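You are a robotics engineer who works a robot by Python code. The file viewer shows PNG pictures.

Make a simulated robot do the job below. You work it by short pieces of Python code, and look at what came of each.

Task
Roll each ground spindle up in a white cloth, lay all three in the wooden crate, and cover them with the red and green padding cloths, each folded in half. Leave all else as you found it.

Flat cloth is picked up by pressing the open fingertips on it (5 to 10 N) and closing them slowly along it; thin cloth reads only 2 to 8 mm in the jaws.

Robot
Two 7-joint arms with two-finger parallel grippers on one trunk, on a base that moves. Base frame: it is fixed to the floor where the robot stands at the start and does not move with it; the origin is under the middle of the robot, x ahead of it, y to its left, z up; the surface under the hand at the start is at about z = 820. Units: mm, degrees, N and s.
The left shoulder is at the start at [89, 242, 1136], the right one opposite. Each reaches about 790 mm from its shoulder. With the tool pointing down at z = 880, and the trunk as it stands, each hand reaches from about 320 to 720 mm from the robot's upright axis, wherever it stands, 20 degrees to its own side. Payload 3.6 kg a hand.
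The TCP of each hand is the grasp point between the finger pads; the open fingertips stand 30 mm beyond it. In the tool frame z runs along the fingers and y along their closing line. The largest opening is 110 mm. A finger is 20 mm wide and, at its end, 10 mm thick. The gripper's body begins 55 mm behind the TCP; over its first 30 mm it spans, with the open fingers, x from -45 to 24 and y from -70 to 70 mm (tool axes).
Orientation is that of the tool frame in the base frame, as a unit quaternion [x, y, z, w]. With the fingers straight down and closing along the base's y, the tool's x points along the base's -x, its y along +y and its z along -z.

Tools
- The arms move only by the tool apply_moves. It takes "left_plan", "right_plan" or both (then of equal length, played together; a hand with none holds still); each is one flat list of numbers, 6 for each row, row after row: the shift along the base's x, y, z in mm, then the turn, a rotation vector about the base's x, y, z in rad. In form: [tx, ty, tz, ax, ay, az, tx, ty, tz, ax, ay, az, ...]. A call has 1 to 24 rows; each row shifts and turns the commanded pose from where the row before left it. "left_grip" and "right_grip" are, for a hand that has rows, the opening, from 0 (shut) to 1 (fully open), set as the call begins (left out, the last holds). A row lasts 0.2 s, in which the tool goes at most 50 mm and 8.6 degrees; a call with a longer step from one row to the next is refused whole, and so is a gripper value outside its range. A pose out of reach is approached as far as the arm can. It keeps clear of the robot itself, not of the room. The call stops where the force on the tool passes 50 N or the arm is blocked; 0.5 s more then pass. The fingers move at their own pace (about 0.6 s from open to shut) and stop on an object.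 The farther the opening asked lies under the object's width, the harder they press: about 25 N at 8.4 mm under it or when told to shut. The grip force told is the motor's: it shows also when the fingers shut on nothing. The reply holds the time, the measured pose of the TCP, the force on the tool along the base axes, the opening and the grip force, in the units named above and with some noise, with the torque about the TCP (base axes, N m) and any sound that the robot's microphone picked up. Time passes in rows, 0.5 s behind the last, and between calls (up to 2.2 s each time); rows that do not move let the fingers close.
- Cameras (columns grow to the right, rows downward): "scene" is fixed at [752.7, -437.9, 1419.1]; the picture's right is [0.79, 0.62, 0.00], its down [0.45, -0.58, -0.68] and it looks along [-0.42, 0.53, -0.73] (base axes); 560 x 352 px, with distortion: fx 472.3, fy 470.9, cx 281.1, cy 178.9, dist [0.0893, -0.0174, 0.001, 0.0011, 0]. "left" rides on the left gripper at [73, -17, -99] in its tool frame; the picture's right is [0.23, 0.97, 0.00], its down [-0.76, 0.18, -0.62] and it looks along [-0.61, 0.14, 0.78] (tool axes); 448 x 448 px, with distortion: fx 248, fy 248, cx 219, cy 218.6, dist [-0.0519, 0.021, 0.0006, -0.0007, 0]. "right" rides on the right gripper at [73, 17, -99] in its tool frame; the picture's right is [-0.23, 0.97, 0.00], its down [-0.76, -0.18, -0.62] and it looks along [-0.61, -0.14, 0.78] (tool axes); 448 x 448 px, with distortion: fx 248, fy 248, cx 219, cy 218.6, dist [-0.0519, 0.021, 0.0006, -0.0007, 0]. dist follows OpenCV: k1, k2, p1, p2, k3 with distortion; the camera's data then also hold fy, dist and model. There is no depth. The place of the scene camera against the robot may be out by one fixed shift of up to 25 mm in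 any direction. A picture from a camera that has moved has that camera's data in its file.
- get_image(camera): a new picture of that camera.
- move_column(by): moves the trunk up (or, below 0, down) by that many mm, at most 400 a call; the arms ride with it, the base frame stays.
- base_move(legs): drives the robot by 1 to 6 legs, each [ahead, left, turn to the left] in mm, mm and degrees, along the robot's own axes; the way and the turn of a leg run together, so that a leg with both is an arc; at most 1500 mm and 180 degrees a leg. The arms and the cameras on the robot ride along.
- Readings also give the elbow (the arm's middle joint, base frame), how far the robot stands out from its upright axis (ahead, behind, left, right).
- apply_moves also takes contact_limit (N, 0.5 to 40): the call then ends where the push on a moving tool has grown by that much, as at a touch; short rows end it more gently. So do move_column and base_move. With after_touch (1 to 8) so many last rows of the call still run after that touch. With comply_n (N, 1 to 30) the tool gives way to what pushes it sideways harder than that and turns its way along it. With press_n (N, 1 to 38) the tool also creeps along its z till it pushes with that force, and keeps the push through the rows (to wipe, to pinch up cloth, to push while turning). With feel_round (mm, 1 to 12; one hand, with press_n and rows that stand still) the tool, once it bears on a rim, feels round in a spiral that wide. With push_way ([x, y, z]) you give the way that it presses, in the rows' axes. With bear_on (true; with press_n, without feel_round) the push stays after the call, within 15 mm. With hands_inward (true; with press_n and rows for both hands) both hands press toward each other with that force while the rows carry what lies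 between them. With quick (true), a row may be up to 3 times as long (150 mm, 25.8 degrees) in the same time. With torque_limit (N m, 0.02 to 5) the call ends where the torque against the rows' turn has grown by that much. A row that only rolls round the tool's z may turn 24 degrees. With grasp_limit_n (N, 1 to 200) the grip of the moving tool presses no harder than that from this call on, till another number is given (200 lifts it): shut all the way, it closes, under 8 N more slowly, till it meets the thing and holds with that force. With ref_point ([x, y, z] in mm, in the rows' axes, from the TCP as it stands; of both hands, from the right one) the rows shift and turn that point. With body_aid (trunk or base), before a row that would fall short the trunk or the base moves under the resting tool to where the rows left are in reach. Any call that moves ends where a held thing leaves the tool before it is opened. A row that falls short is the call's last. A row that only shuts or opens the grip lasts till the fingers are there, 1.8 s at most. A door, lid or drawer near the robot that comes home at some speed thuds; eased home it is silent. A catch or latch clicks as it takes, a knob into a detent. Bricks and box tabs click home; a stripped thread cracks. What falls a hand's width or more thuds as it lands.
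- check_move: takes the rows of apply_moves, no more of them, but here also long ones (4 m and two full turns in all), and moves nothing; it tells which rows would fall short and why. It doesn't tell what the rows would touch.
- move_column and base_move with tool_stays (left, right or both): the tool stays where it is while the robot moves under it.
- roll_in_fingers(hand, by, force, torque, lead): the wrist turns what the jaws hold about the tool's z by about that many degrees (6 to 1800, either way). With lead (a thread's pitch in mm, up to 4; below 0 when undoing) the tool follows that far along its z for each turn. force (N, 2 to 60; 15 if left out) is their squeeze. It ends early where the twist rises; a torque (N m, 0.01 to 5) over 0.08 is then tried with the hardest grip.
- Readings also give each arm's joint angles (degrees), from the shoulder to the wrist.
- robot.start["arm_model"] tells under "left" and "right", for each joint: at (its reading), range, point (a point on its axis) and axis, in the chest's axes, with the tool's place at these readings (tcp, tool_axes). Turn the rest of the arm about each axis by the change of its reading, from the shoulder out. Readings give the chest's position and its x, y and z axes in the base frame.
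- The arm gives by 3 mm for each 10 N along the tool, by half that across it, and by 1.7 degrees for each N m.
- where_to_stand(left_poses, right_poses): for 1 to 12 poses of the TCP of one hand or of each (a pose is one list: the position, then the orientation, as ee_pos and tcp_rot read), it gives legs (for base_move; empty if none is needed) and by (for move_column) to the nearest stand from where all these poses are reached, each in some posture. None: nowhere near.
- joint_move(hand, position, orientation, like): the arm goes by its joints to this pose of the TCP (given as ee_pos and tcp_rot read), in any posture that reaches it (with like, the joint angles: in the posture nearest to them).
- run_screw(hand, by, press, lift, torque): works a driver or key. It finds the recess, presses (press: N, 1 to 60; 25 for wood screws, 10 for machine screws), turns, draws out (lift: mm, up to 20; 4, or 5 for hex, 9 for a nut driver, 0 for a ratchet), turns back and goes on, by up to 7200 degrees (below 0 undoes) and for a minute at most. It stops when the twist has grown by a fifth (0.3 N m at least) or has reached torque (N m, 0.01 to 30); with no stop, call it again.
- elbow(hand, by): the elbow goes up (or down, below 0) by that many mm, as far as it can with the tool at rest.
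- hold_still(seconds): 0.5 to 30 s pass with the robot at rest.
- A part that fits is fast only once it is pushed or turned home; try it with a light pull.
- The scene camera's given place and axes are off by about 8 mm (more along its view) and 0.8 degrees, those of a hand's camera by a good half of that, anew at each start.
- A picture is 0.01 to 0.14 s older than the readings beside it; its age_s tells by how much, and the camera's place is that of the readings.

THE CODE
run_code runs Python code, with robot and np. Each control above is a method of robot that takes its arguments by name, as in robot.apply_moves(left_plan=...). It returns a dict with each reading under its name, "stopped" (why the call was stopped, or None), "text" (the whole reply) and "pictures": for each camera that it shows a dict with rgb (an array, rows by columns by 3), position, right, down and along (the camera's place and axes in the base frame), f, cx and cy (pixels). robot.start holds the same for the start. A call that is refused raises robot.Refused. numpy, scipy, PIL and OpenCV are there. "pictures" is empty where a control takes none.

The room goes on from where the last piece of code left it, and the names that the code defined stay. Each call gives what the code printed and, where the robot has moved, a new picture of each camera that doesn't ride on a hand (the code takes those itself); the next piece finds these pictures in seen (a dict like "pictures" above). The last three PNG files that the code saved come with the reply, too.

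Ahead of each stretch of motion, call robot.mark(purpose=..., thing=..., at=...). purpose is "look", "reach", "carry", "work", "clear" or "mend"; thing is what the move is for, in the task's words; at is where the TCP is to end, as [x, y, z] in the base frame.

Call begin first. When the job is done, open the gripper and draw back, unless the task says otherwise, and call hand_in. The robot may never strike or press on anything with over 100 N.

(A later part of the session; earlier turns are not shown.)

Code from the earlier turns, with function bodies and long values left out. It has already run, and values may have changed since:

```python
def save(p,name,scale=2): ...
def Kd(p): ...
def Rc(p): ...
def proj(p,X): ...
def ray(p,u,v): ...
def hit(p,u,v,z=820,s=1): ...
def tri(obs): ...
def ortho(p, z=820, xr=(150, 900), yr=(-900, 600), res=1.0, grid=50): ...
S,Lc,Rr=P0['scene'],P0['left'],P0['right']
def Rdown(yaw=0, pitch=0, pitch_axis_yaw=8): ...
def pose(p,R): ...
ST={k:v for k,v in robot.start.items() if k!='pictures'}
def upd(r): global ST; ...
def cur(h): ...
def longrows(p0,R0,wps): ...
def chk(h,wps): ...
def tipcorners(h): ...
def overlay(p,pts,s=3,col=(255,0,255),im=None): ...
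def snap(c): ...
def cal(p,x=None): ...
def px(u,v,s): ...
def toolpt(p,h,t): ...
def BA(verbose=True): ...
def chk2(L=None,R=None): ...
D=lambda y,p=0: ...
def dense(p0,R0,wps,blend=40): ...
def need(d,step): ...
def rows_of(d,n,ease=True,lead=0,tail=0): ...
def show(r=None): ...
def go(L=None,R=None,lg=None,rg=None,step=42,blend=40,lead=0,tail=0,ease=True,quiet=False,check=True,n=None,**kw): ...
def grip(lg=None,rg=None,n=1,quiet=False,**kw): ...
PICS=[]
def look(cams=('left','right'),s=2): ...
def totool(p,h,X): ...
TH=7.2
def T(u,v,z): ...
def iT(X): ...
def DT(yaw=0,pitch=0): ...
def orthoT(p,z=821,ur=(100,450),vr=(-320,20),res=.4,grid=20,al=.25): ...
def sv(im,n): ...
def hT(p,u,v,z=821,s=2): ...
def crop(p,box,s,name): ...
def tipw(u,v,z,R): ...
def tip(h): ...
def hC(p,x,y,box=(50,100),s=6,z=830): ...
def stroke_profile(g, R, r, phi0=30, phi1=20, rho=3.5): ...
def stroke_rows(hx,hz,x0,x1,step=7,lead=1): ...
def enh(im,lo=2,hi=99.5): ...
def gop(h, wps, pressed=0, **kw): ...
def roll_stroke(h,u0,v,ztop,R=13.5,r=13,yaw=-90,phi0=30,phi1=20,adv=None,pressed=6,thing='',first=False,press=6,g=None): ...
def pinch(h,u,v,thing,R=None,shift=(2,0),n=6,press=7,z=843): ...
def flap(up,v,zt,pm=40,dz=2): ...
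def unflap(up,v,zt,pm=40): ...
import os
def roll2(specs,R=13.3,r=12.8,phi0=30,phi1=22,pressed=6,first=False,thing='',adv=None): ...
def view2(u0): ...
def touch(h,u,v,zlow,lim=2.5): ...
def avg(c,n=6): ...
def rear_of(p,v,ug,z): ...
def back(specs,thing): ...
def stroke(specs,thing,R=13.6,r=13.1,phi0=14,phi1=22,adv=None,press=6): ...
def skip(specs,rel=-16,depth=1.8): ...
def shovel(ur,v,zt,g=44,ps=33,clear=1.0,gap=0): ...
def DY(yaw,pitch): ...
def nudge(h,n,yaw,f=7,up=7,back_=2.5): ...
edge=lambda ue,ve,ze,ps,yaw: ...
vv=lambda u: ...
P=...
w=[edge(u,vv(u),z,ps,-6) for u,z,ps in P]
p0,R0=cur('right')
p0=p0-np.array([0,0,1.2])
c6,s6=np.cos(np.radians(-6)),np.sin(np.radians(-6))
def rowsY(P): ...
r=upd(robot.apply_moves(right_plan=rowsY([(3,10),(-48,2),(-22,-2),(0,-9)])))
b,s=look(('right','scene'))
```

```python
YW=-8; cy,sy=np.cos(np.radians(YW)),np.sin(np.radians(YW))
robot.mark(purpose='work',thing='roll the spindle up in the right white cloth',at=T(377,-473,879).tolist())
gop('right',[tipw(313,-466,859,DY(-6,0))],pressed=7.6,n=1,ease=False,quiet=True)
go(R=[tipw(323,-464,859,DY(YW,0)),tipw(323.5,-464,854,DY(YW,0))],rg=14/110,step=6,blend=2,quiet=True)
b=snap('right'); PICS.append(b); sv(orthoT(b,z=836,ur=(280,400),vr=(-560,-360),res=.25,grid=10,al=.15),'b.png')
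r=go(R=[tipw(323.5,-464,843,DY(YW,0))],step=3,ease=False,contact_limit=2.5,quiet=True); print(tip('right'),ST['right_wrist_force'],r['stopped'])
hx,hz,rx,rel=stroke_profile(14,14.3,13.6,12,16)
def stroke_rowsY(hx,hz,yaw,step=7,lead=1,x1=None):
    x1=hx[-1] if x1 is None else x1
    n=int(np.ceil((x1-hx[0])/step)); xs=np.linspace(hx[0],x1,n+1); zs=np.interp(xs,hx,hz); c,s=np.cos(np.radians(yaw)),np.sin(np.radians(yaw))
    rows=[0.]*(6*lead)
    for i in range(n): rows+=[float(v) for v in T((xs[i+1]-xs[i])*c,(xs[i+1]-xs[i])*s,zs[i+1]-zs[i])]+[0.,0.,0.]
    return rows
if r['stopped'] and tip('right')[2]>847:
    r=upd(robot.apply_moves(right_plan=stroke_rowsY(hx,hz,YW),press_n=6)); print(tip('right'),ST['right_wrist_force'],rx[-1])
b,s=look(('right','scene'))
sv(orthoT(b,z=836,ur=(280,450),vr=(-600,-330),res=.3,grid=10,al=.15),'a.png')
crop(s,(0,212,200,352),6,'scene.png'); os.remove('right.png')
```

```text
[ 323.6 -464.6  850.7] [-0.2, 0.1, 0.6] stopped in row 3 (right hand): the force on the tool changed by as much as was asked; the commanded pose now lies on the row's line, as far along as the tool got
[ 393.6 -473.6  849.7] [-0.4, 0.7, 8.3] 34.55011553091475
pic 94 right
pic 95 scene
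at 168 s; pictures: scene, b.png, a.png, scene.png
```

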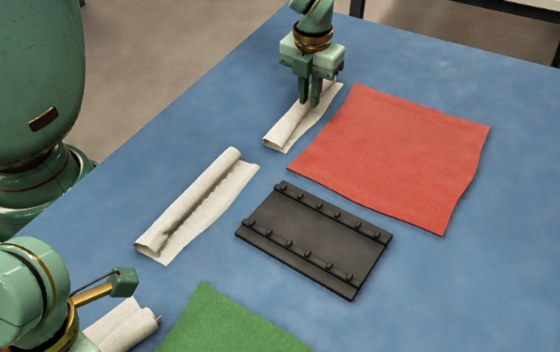

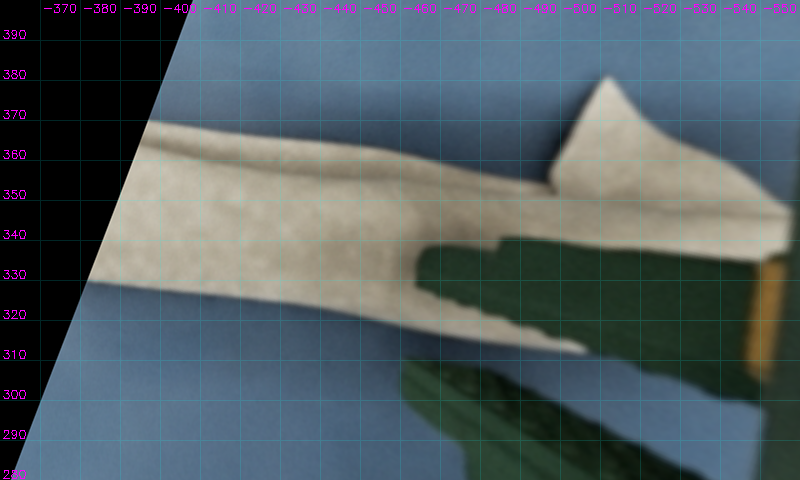

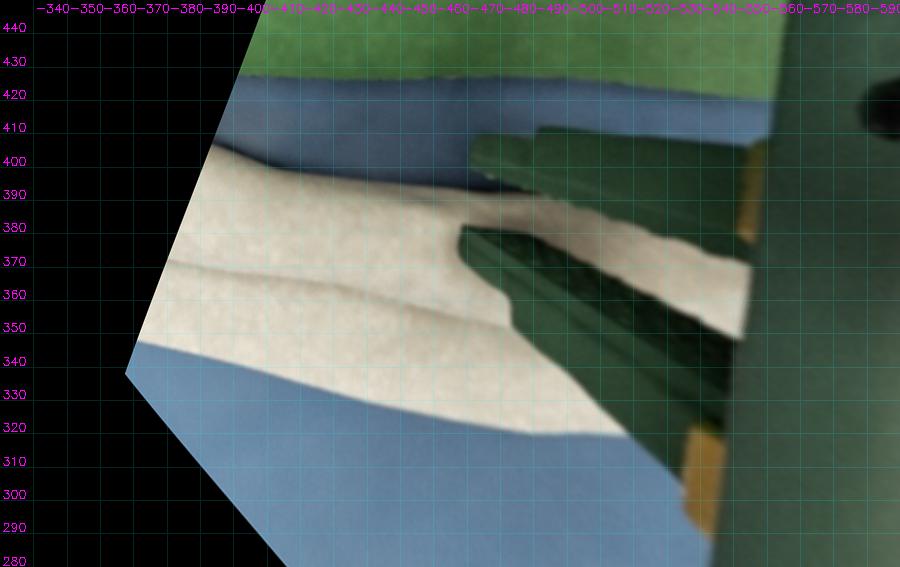

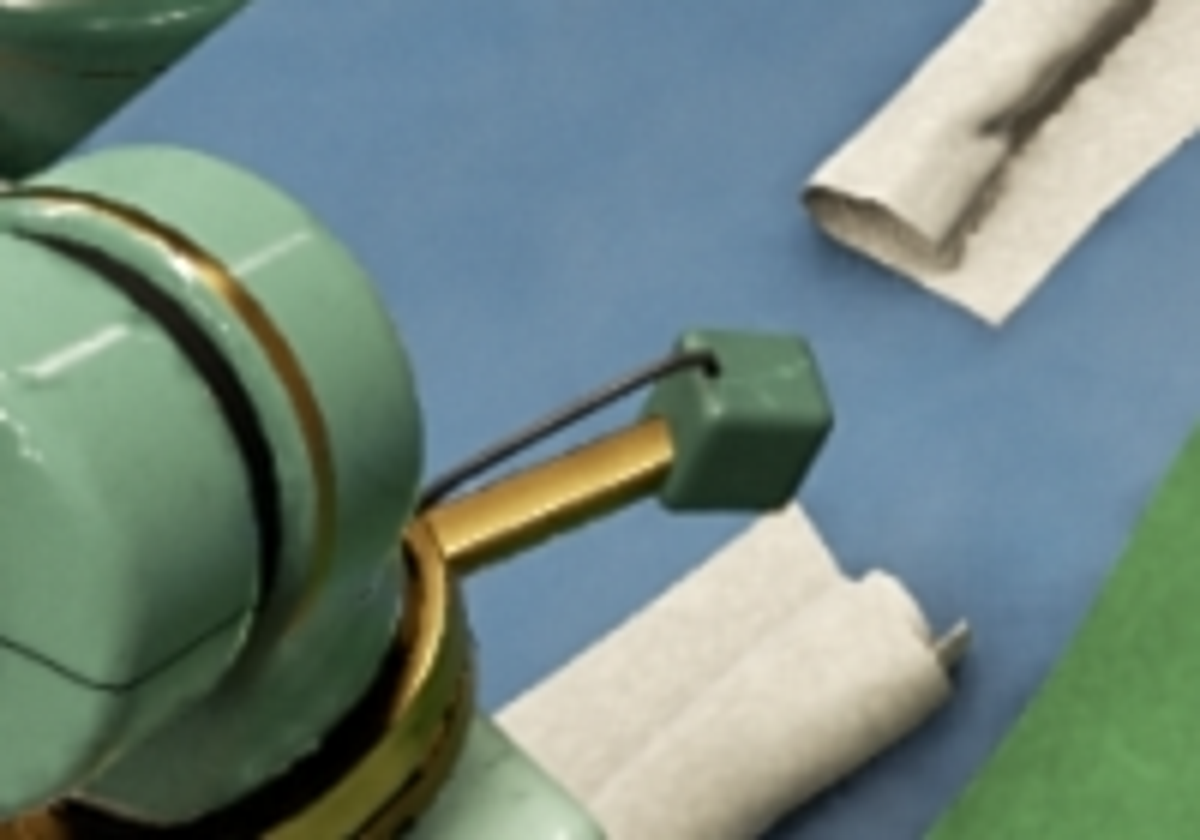

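```python
robot.mark(purpose='reach',thing='left and right rolled spindles',at=T(315,136,880).tolist())
go(L=[tipw(362,136.5,856,DT(-90))],R=[tipw(392,-473,866,DY(-8,0))],n=2,ease=False,quiet=True)
go(L=[tipw(320,136,857,DT(-90)),tipw(315,136,850,DT(-90))],R=[tipw(372,-468,885,DY(-9,0))],lg=40/110,rg=56/110,step=14,blend=5,quiet=True); show()
a,b,s=look(('left','right','scene'))
print(rear_of(a,136,345,831)+14)
sv(np.hstack([orthoT(a,z=831,ur=(280,440),vr=(0,270),res=.35,grid=10,al=.15),orthoT(b,z=836,ur=(280,440),vr=(-620,-330),res=.35,grid=10,al=.15)]),'a.png')
os.remove('left.png')
```

```text
left [295.  174.9 879.8] rpy [  0.2  -0.  -82.7] w 39.6 g 0.1 F [-0.5, 0.3, 0.0] T [-0.03, -0.06, 0.0] q [78.8, 56.1, -73.0, 101.9, 113.5, -110.6, -10.3]
right [ 427.9 -416.4  915.3] rpy [  0.4   0.2 -91.6] w 55.2 g 0.0 F [0.1, 0.0, 0.3] T [0.01, 0.03, 0.0] q [115.6, 45.4, -118.3, 87.6, -103.8, 86.2, -68.2]
pic 96 left
pic 97 right
pic 98 scene
339.0
at 170 s; pictures: scene, right.png, scene.png, a.png
```

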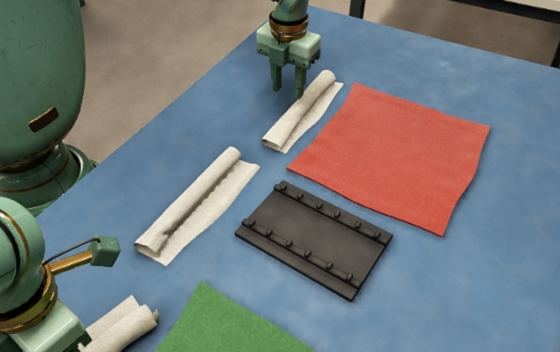

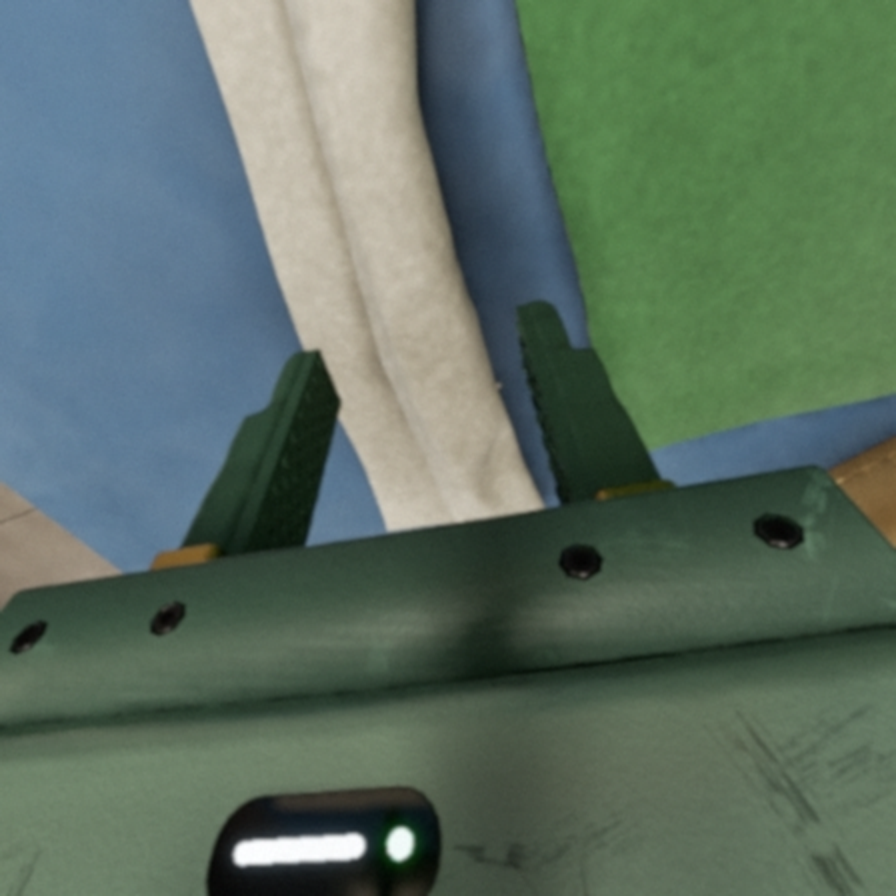

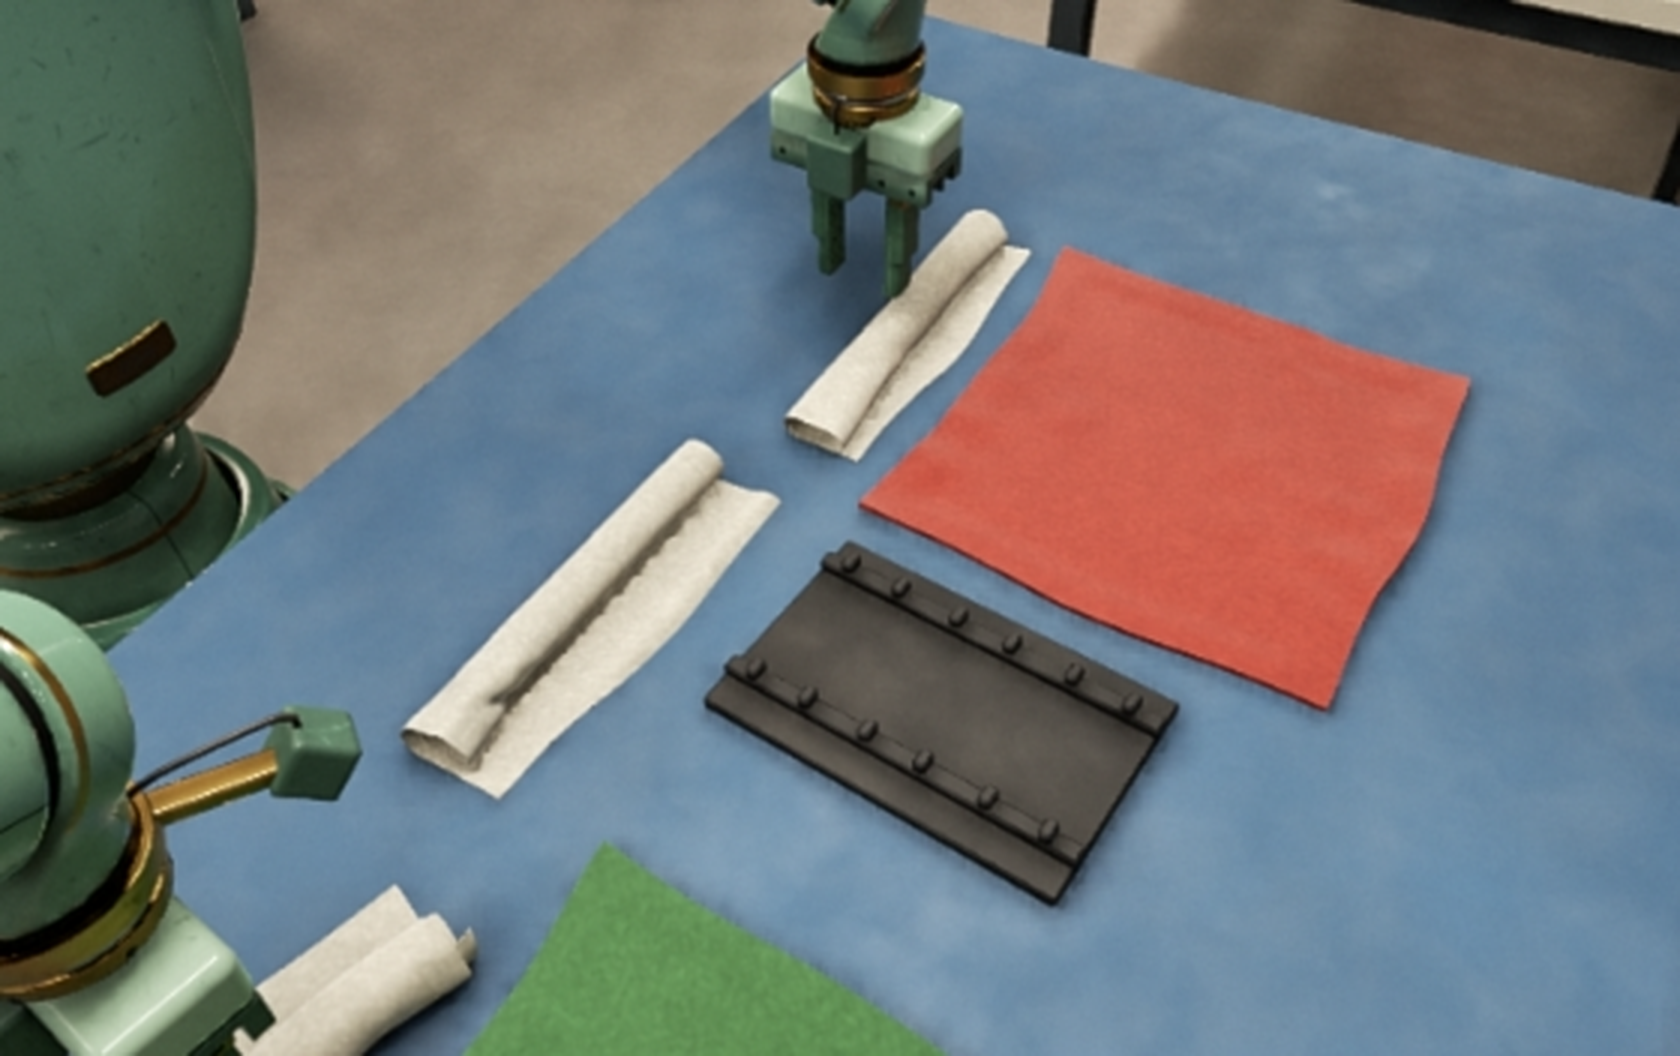

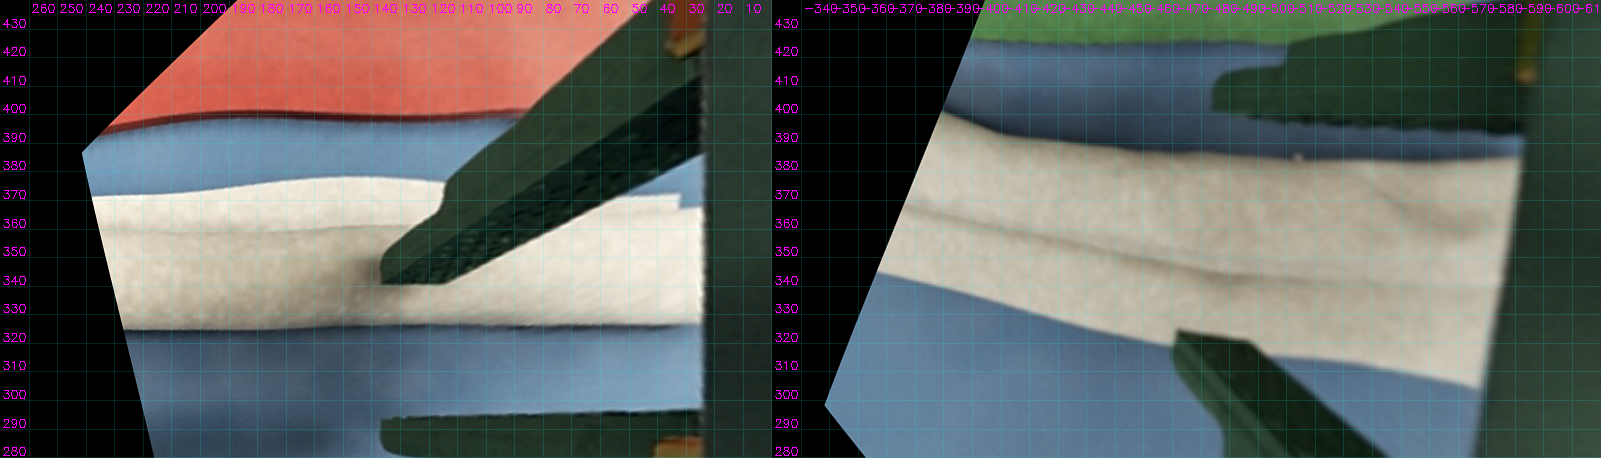

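```python
robot.mark(purpose='work',thing='roll the last of the left white cloth up',at=T(364,136,855).tolist())
ok=touch('left',309.5,136,836); zt=tip('left')[2]
assert ok and zt>839
zt=843.8
P=[(310,zt-2.2),(319,zt-1.6),(325.5,zt-1.6),(332,zt-1.6),(339,zt-2),(346,zt-3.2),(352,zt-5.2),(358,zt-8.5),(363,zt-14),(364,824.5)]
w=[tipw(u,136,z,DT(-90)) for u,z in P]
r=upd(robot.apply_moves(left_plan=longrows(*cur('left'),w))); print(tip('left'),ST['left_wrist_force'],r['stopped'])
robot.mark(purpose='reach',thing='left and right rolled spindles',at=T(369,-463,860).tolist())
go(R=[tipw(368,-463,831,DY(-8,0))],step=14,quiet=True); show()
a,b,s=look(('left','right','scene'))
sv(np.hstack([orthoT(a,z=831,ur=(280,440),vr=(0,270),res=.35,grid=10,al=.15),orthoT(b,z=836,ur=(280,440),vr=(-620,-330),res=.35,grid=10,al=.15)]),'a.png')
os.remove('left.png')
```

```text
left touch [309.9 135.7 840.6] [-0.4, 0.0, 0.6] True
[365.4 136.4 825.2] [1.3, 0.6, 2.2] None
left [344.5 181.1 855.4] rpy [ -0.2   0.1 -83. ] w 40.0 g 0.7 F [1.4, 0.1, 2.0] T [-0.02, -0.12, 0.01] q [77.9, 47.7, -72.0, 86.4, 109.8, -109.0, -18.9]
right [ 422.8 -413.   861.4] rpy [ -0.    0.2 -90.6] w 55.2 g 0.2 F [-0.1, 0.2, 0.4] T [-0.02, -0.01, 0.0] q [108.8, 44.4, -118.2, 86.7, -105.4, 80.0, -65.4]
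pic 99 left
pic 100 right
pic 101 scene
at 176 s; pictures: scene, right.png, scene.png, a.png
```

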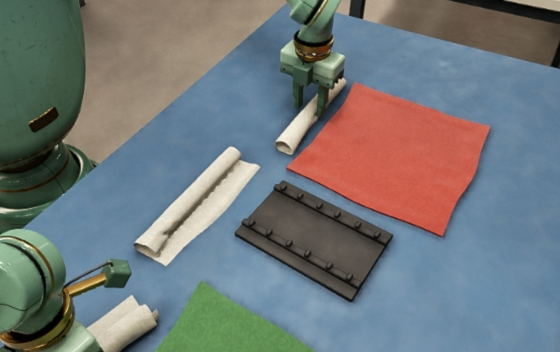

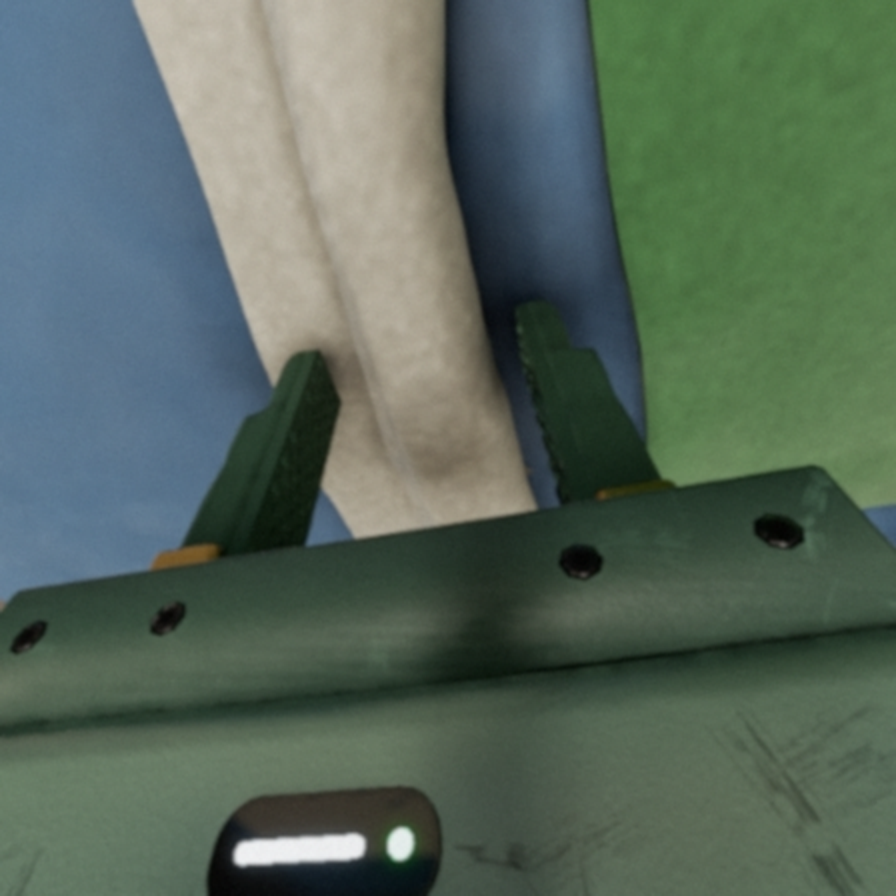

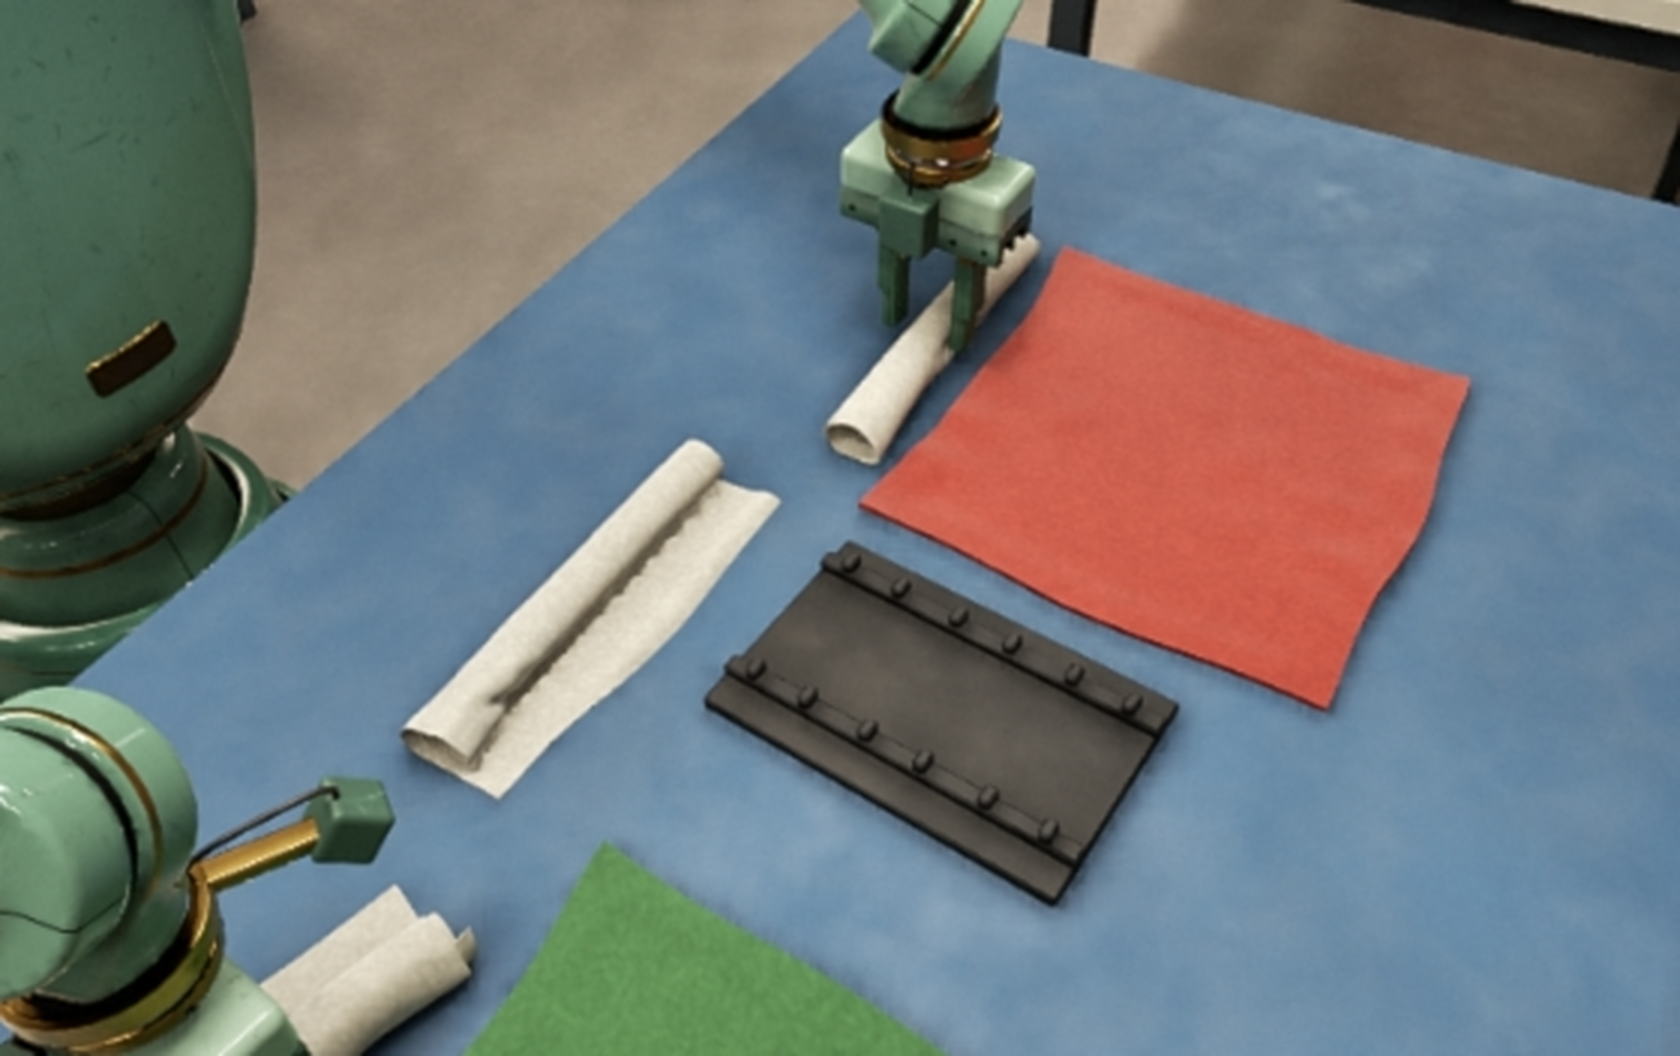

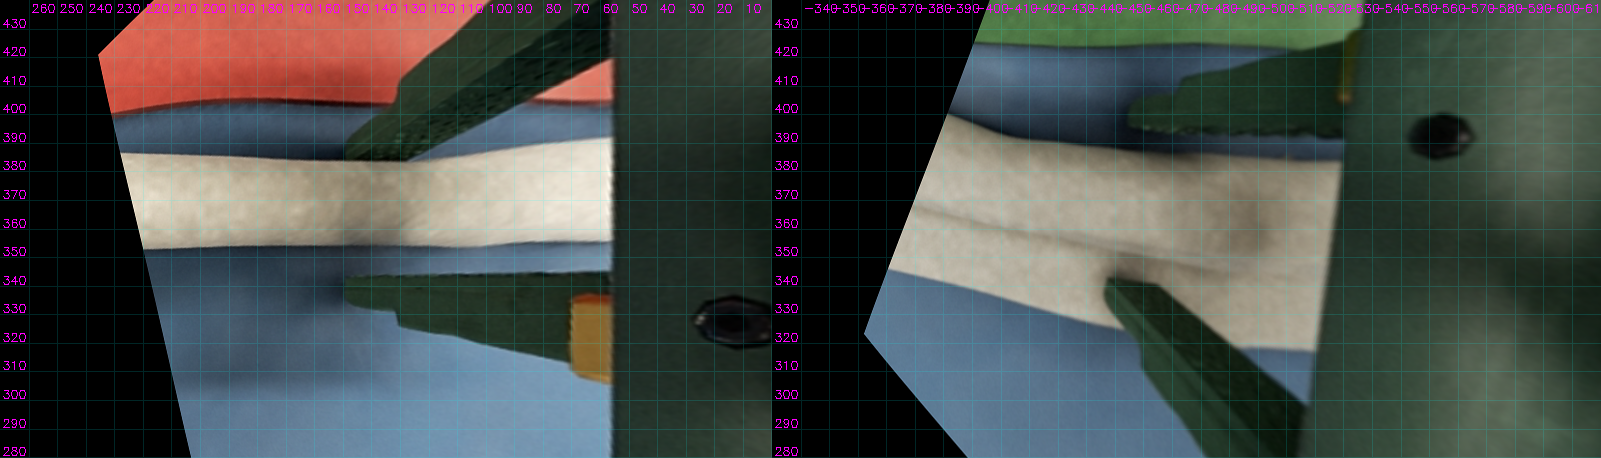

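```python
go(R=[tipw(368.5,-470,830,DY(-8,0))],L=[tipw(368,136,825,DT(-90))],n=2,ease=False,quiet=True)
grip(lg=0,rg=0)
robot.mark(purpose='carry',thing='left and right rolled spindles to the wooden crate',at=T(300,-470,1030).tolist())
go(R=[tipw(366,-470,900,DY(-8,0)),tipw(340,-480,1010,DY(-8,0))],L=[tipw(366,136,890,DT(-90)),tipw(320,90,990,DT(-90))],step=28,blend=30)
a,b,s=look(('left','right','scene'))
```

```text
left [347.9 181.2 854. ] rpy [ -0.1  -0.2 -82.5] w 26.0 g 25.3 F [-1.9, 0.4, 0.4] T [-0.05, -0.04, 0.01] q [77.7, 47.2, -71.8, 85.4, 109.6, -108.5, -19.3]
right [ 425.  -420.9  859.7] rpy [ -0.1   0.1 -91. ] w 26.4 g 25.0 F [-0.7, -0.3, 0.3] T [0.01, 0.04, 0.0] q [108.6, 45.0, -118.3, 85.9, -105.1, 80.0, -66.5]
t 178.3 stopped None base [-162.6, -194.2, 7.1]
>> left joints allow a turn about the tool's z of: [160.0, -200.0]
>> right joints allow a turn about the tool's z of: [260.0, -100.0]
left [ 306.1  129.1 1019.9] rpy [  0.3  -0.2 -82.9] w 26.0 g 25.2 F [-0.6, 0.0, -5.4] T [-0.02, -0.06, -0.01] q [102.2, 50.4, -78.4, 102.1, 138.4, -127.1, 7.0]
right [ 396.5 -433.5 1039.9] rpy [  0.   -0.3 -90.9] w 26.4 g 24.6 F [-0.3, 0.0, -5.5] T [0.04, -0.03, 0.0] q [132.6, 50.5, -118.0, 94.4, -103.7, 104.2, -76.3]
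t 181.1 stopped None base [-162.6, -194.2, 7.1]
>> left joints allow a turn about the tool's z of: [200.0, -200.0]
>> right joints allow a turn about the tool's z of: [250.0, -90.0]
pic 102 left
pic 103 right
pic 104 scene
at 182 s; pictures: scene, left.png, right.png, scene.png
```

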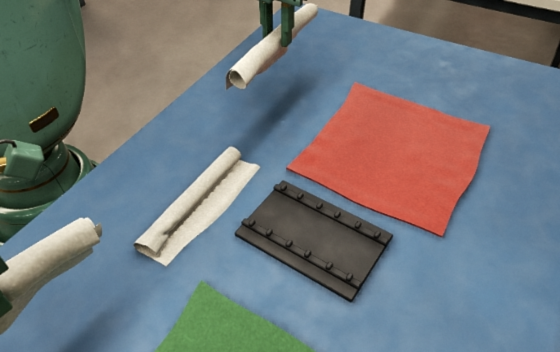

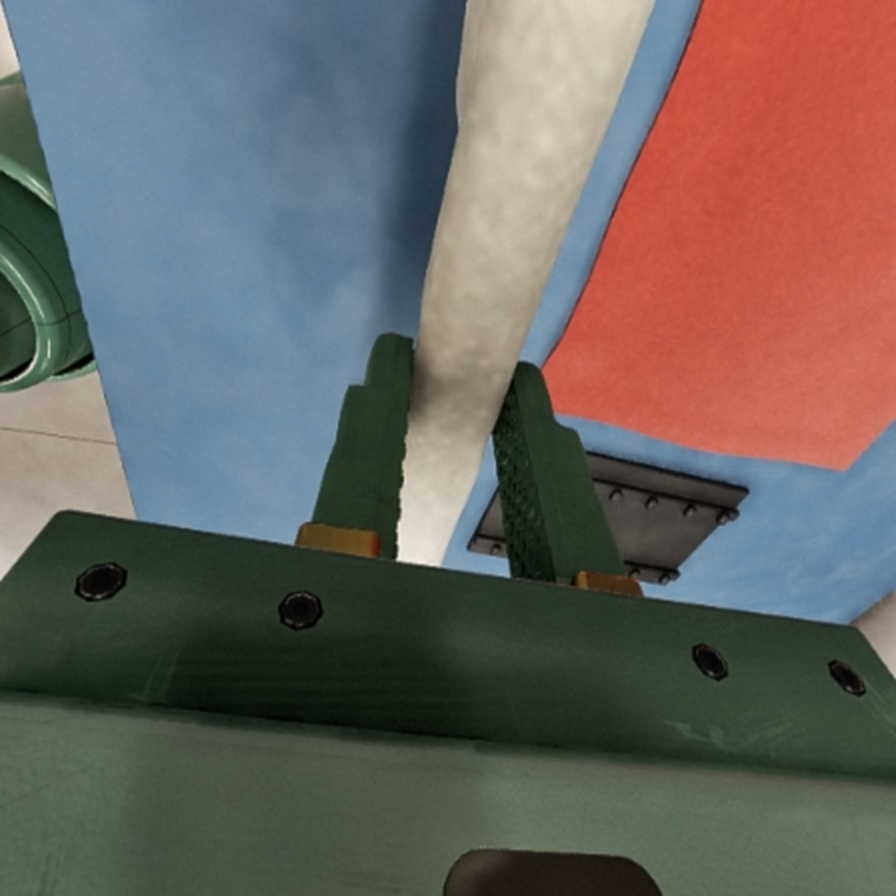

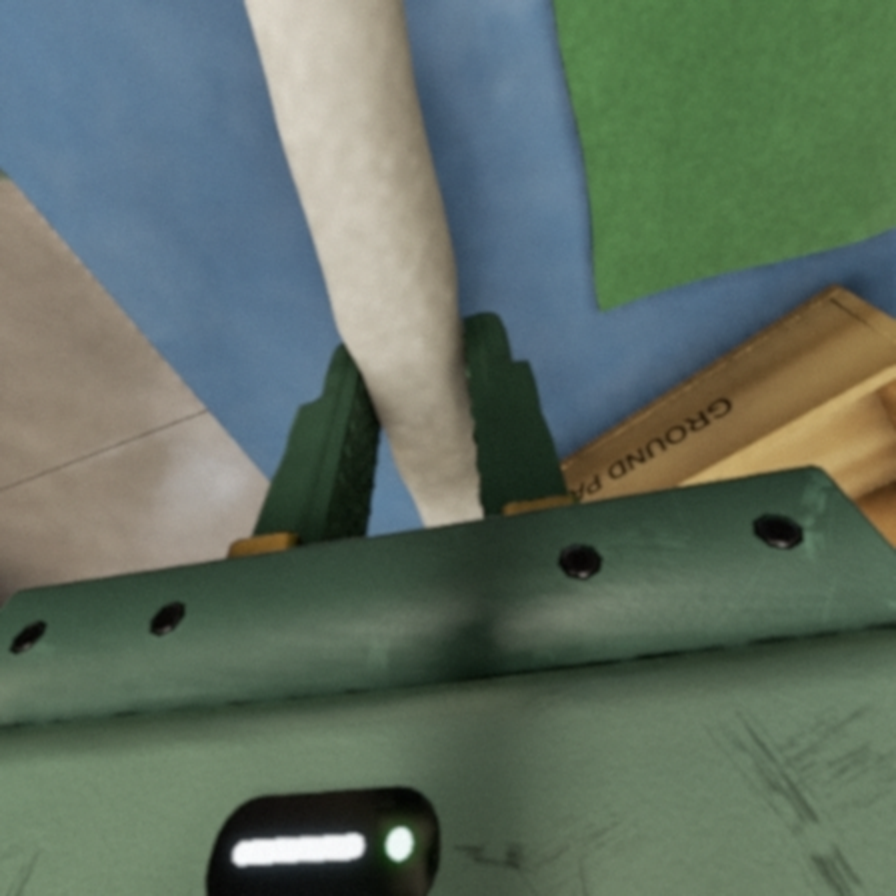

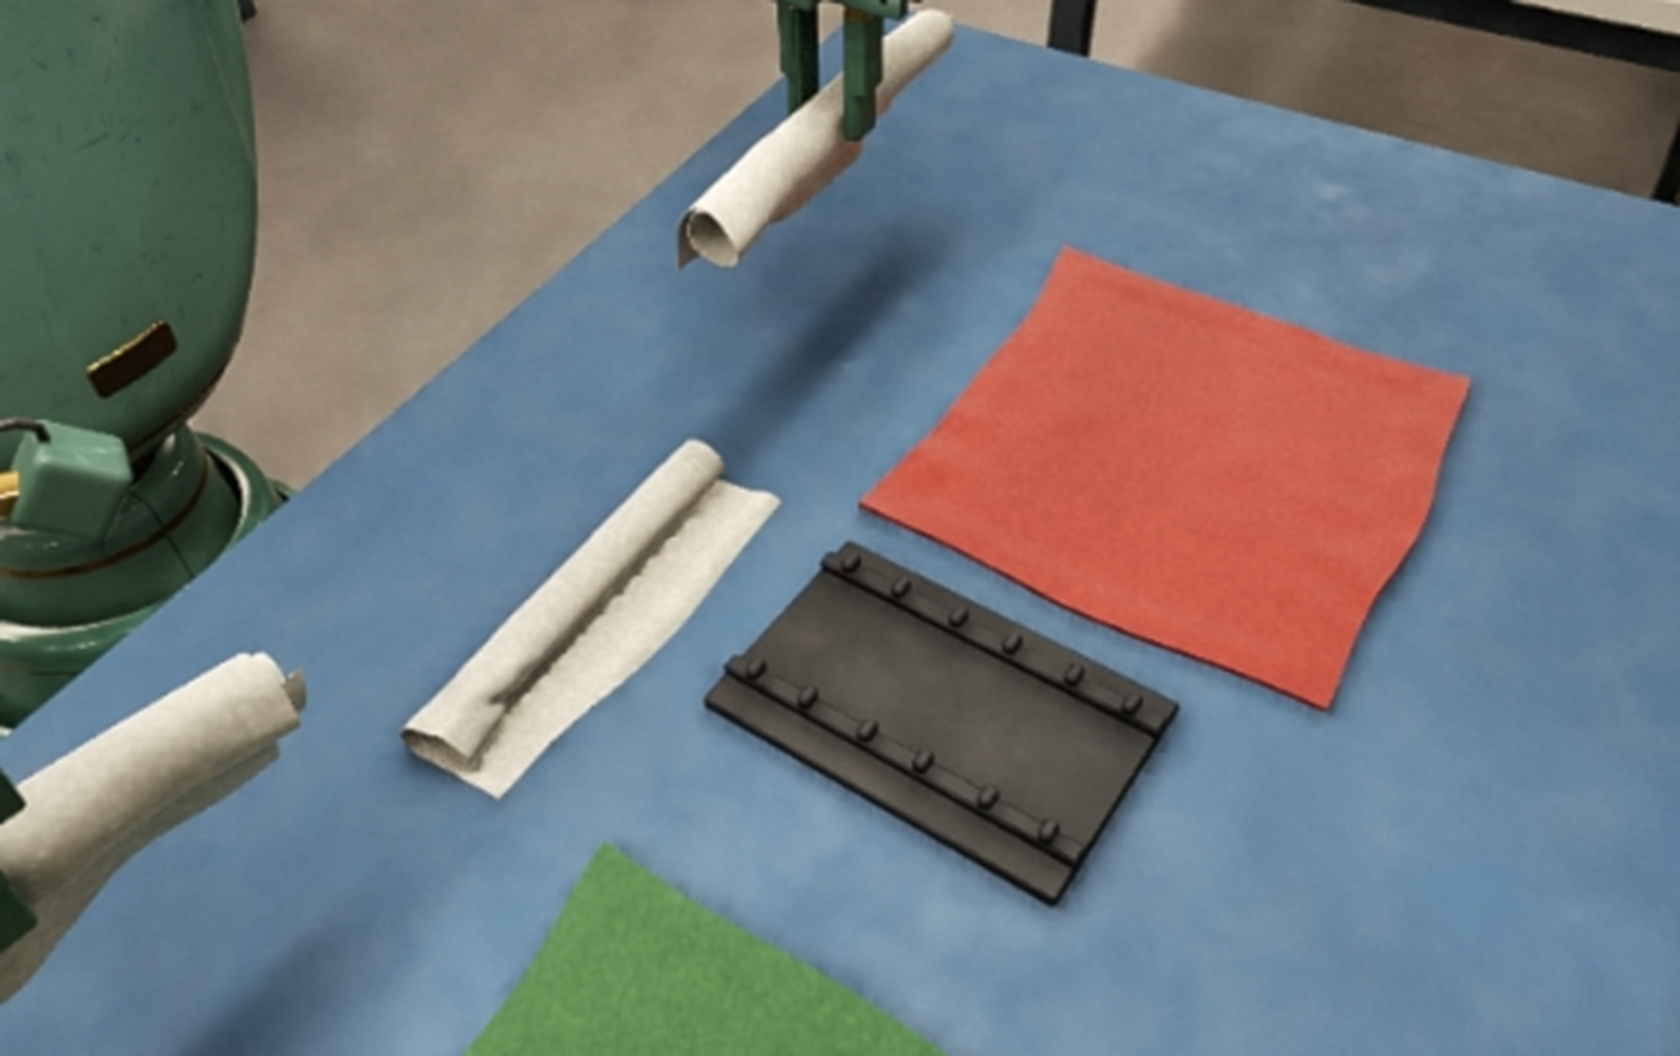

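```python
b=PICS[103]
print([hT(b,*uv,822) for uv in[(838,287),(562,465),(602,310)]])
print([hT(PICS[60],*uv,822) for uv in[(824,391),(590,497)]])
print([hT(PICS[83],*uv,822) for uv in[(865,349),(750,470)]])
for z in(880,900,920,940): print(z,[hT(b,*uv,z) for uv in[(896,366),(680,487)]],[hT(PICS[60],*uv,z) for uv in[(896,480),(850,497)]],[hT(Rr,*uv,z) for uv in[(0,528),(60,560)]])
sv(orthoT(b,z=822,ur=(200,800),vr=(-1000,-400),res=.8,grid=50,al=.25),'a.png')
crop(b,(260,120,448,290),5,'b.png')
```

```text
[array([ 574.6, -623.8,  822. ]), array([ 366.9, -711.6,  822. ]), array([ 422.4, -584.2,  822. ])]
[array([ 572.9, -622.8,  822. ]), array([ 412.6, -686.1,  822. ])]
[array([ 580. , -625.1,  822. ]), array([ 456.9, -662.8,  822. ])]
880 [array([ 575.7, -652.9,  880. ]), array([ 442.6, -709.3,  880. ])] [array([ 588.8, -655.3,  880. ]), array([ 564.1, -664.4,  880. ])] [array([ 514.9, -692.5,  880. ]), array([ 562.7, -679.1,  880. ])]
900 [array([ 559.4, -634.3,  900. ]), array([ 436.7, -686.3,  900. ])] [array([ 567. , -630.9,  900. ]), array([ 544.6, -639.1,  900. ])] [array([ 502.9, -659.5,  900. ]), array([ 547. , -647.2,  900. ])]
920 [array([ 543. , -615.8,  920. ]), array([ 430.8, -663.3,  920. ])] [array([ 545.1, -606.4,  920. ]), array([ 525. , -613.9,  920. ])] [array([ 490.9, -626.5,  920. ]), array([ 531.3, -615.2,  920. ])]
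940 [array([ 526.7, -597.2,  940. ]), array([ 424.9, -640.3,  940. ])] [array([ 523.2, -582. ,  940. ]), array([ 505.5, -588.6,  940. ])] [array([ 478.9, -593.5,  940. ]), array([ 515.6, -583.2,  940. ])]
at 182 s; pictures: a.png, b.png
```

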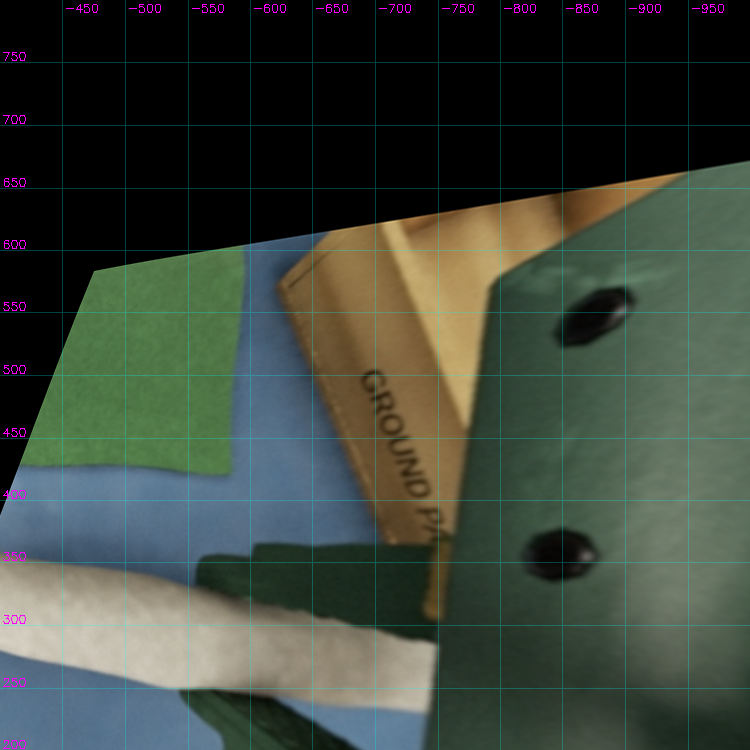

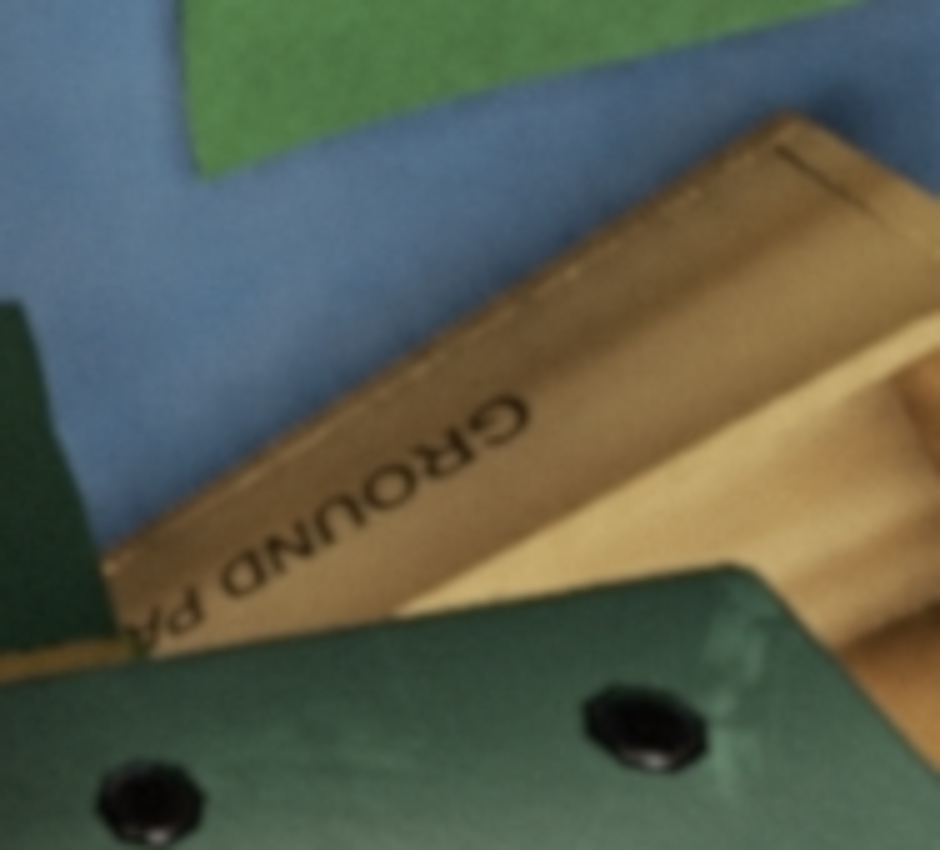

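```python
import inspect
look(['scene','left','right']); print(len(PICS)); print(tip('left'),tip('right'))
```

```text
pic 105 scene
pic 106 left
pic 107 right
108
[320.   89.6 989.9] [ 339.  -479.9 1009.9]
at 182 s; pictures: scene.png, left.png, right.png
```

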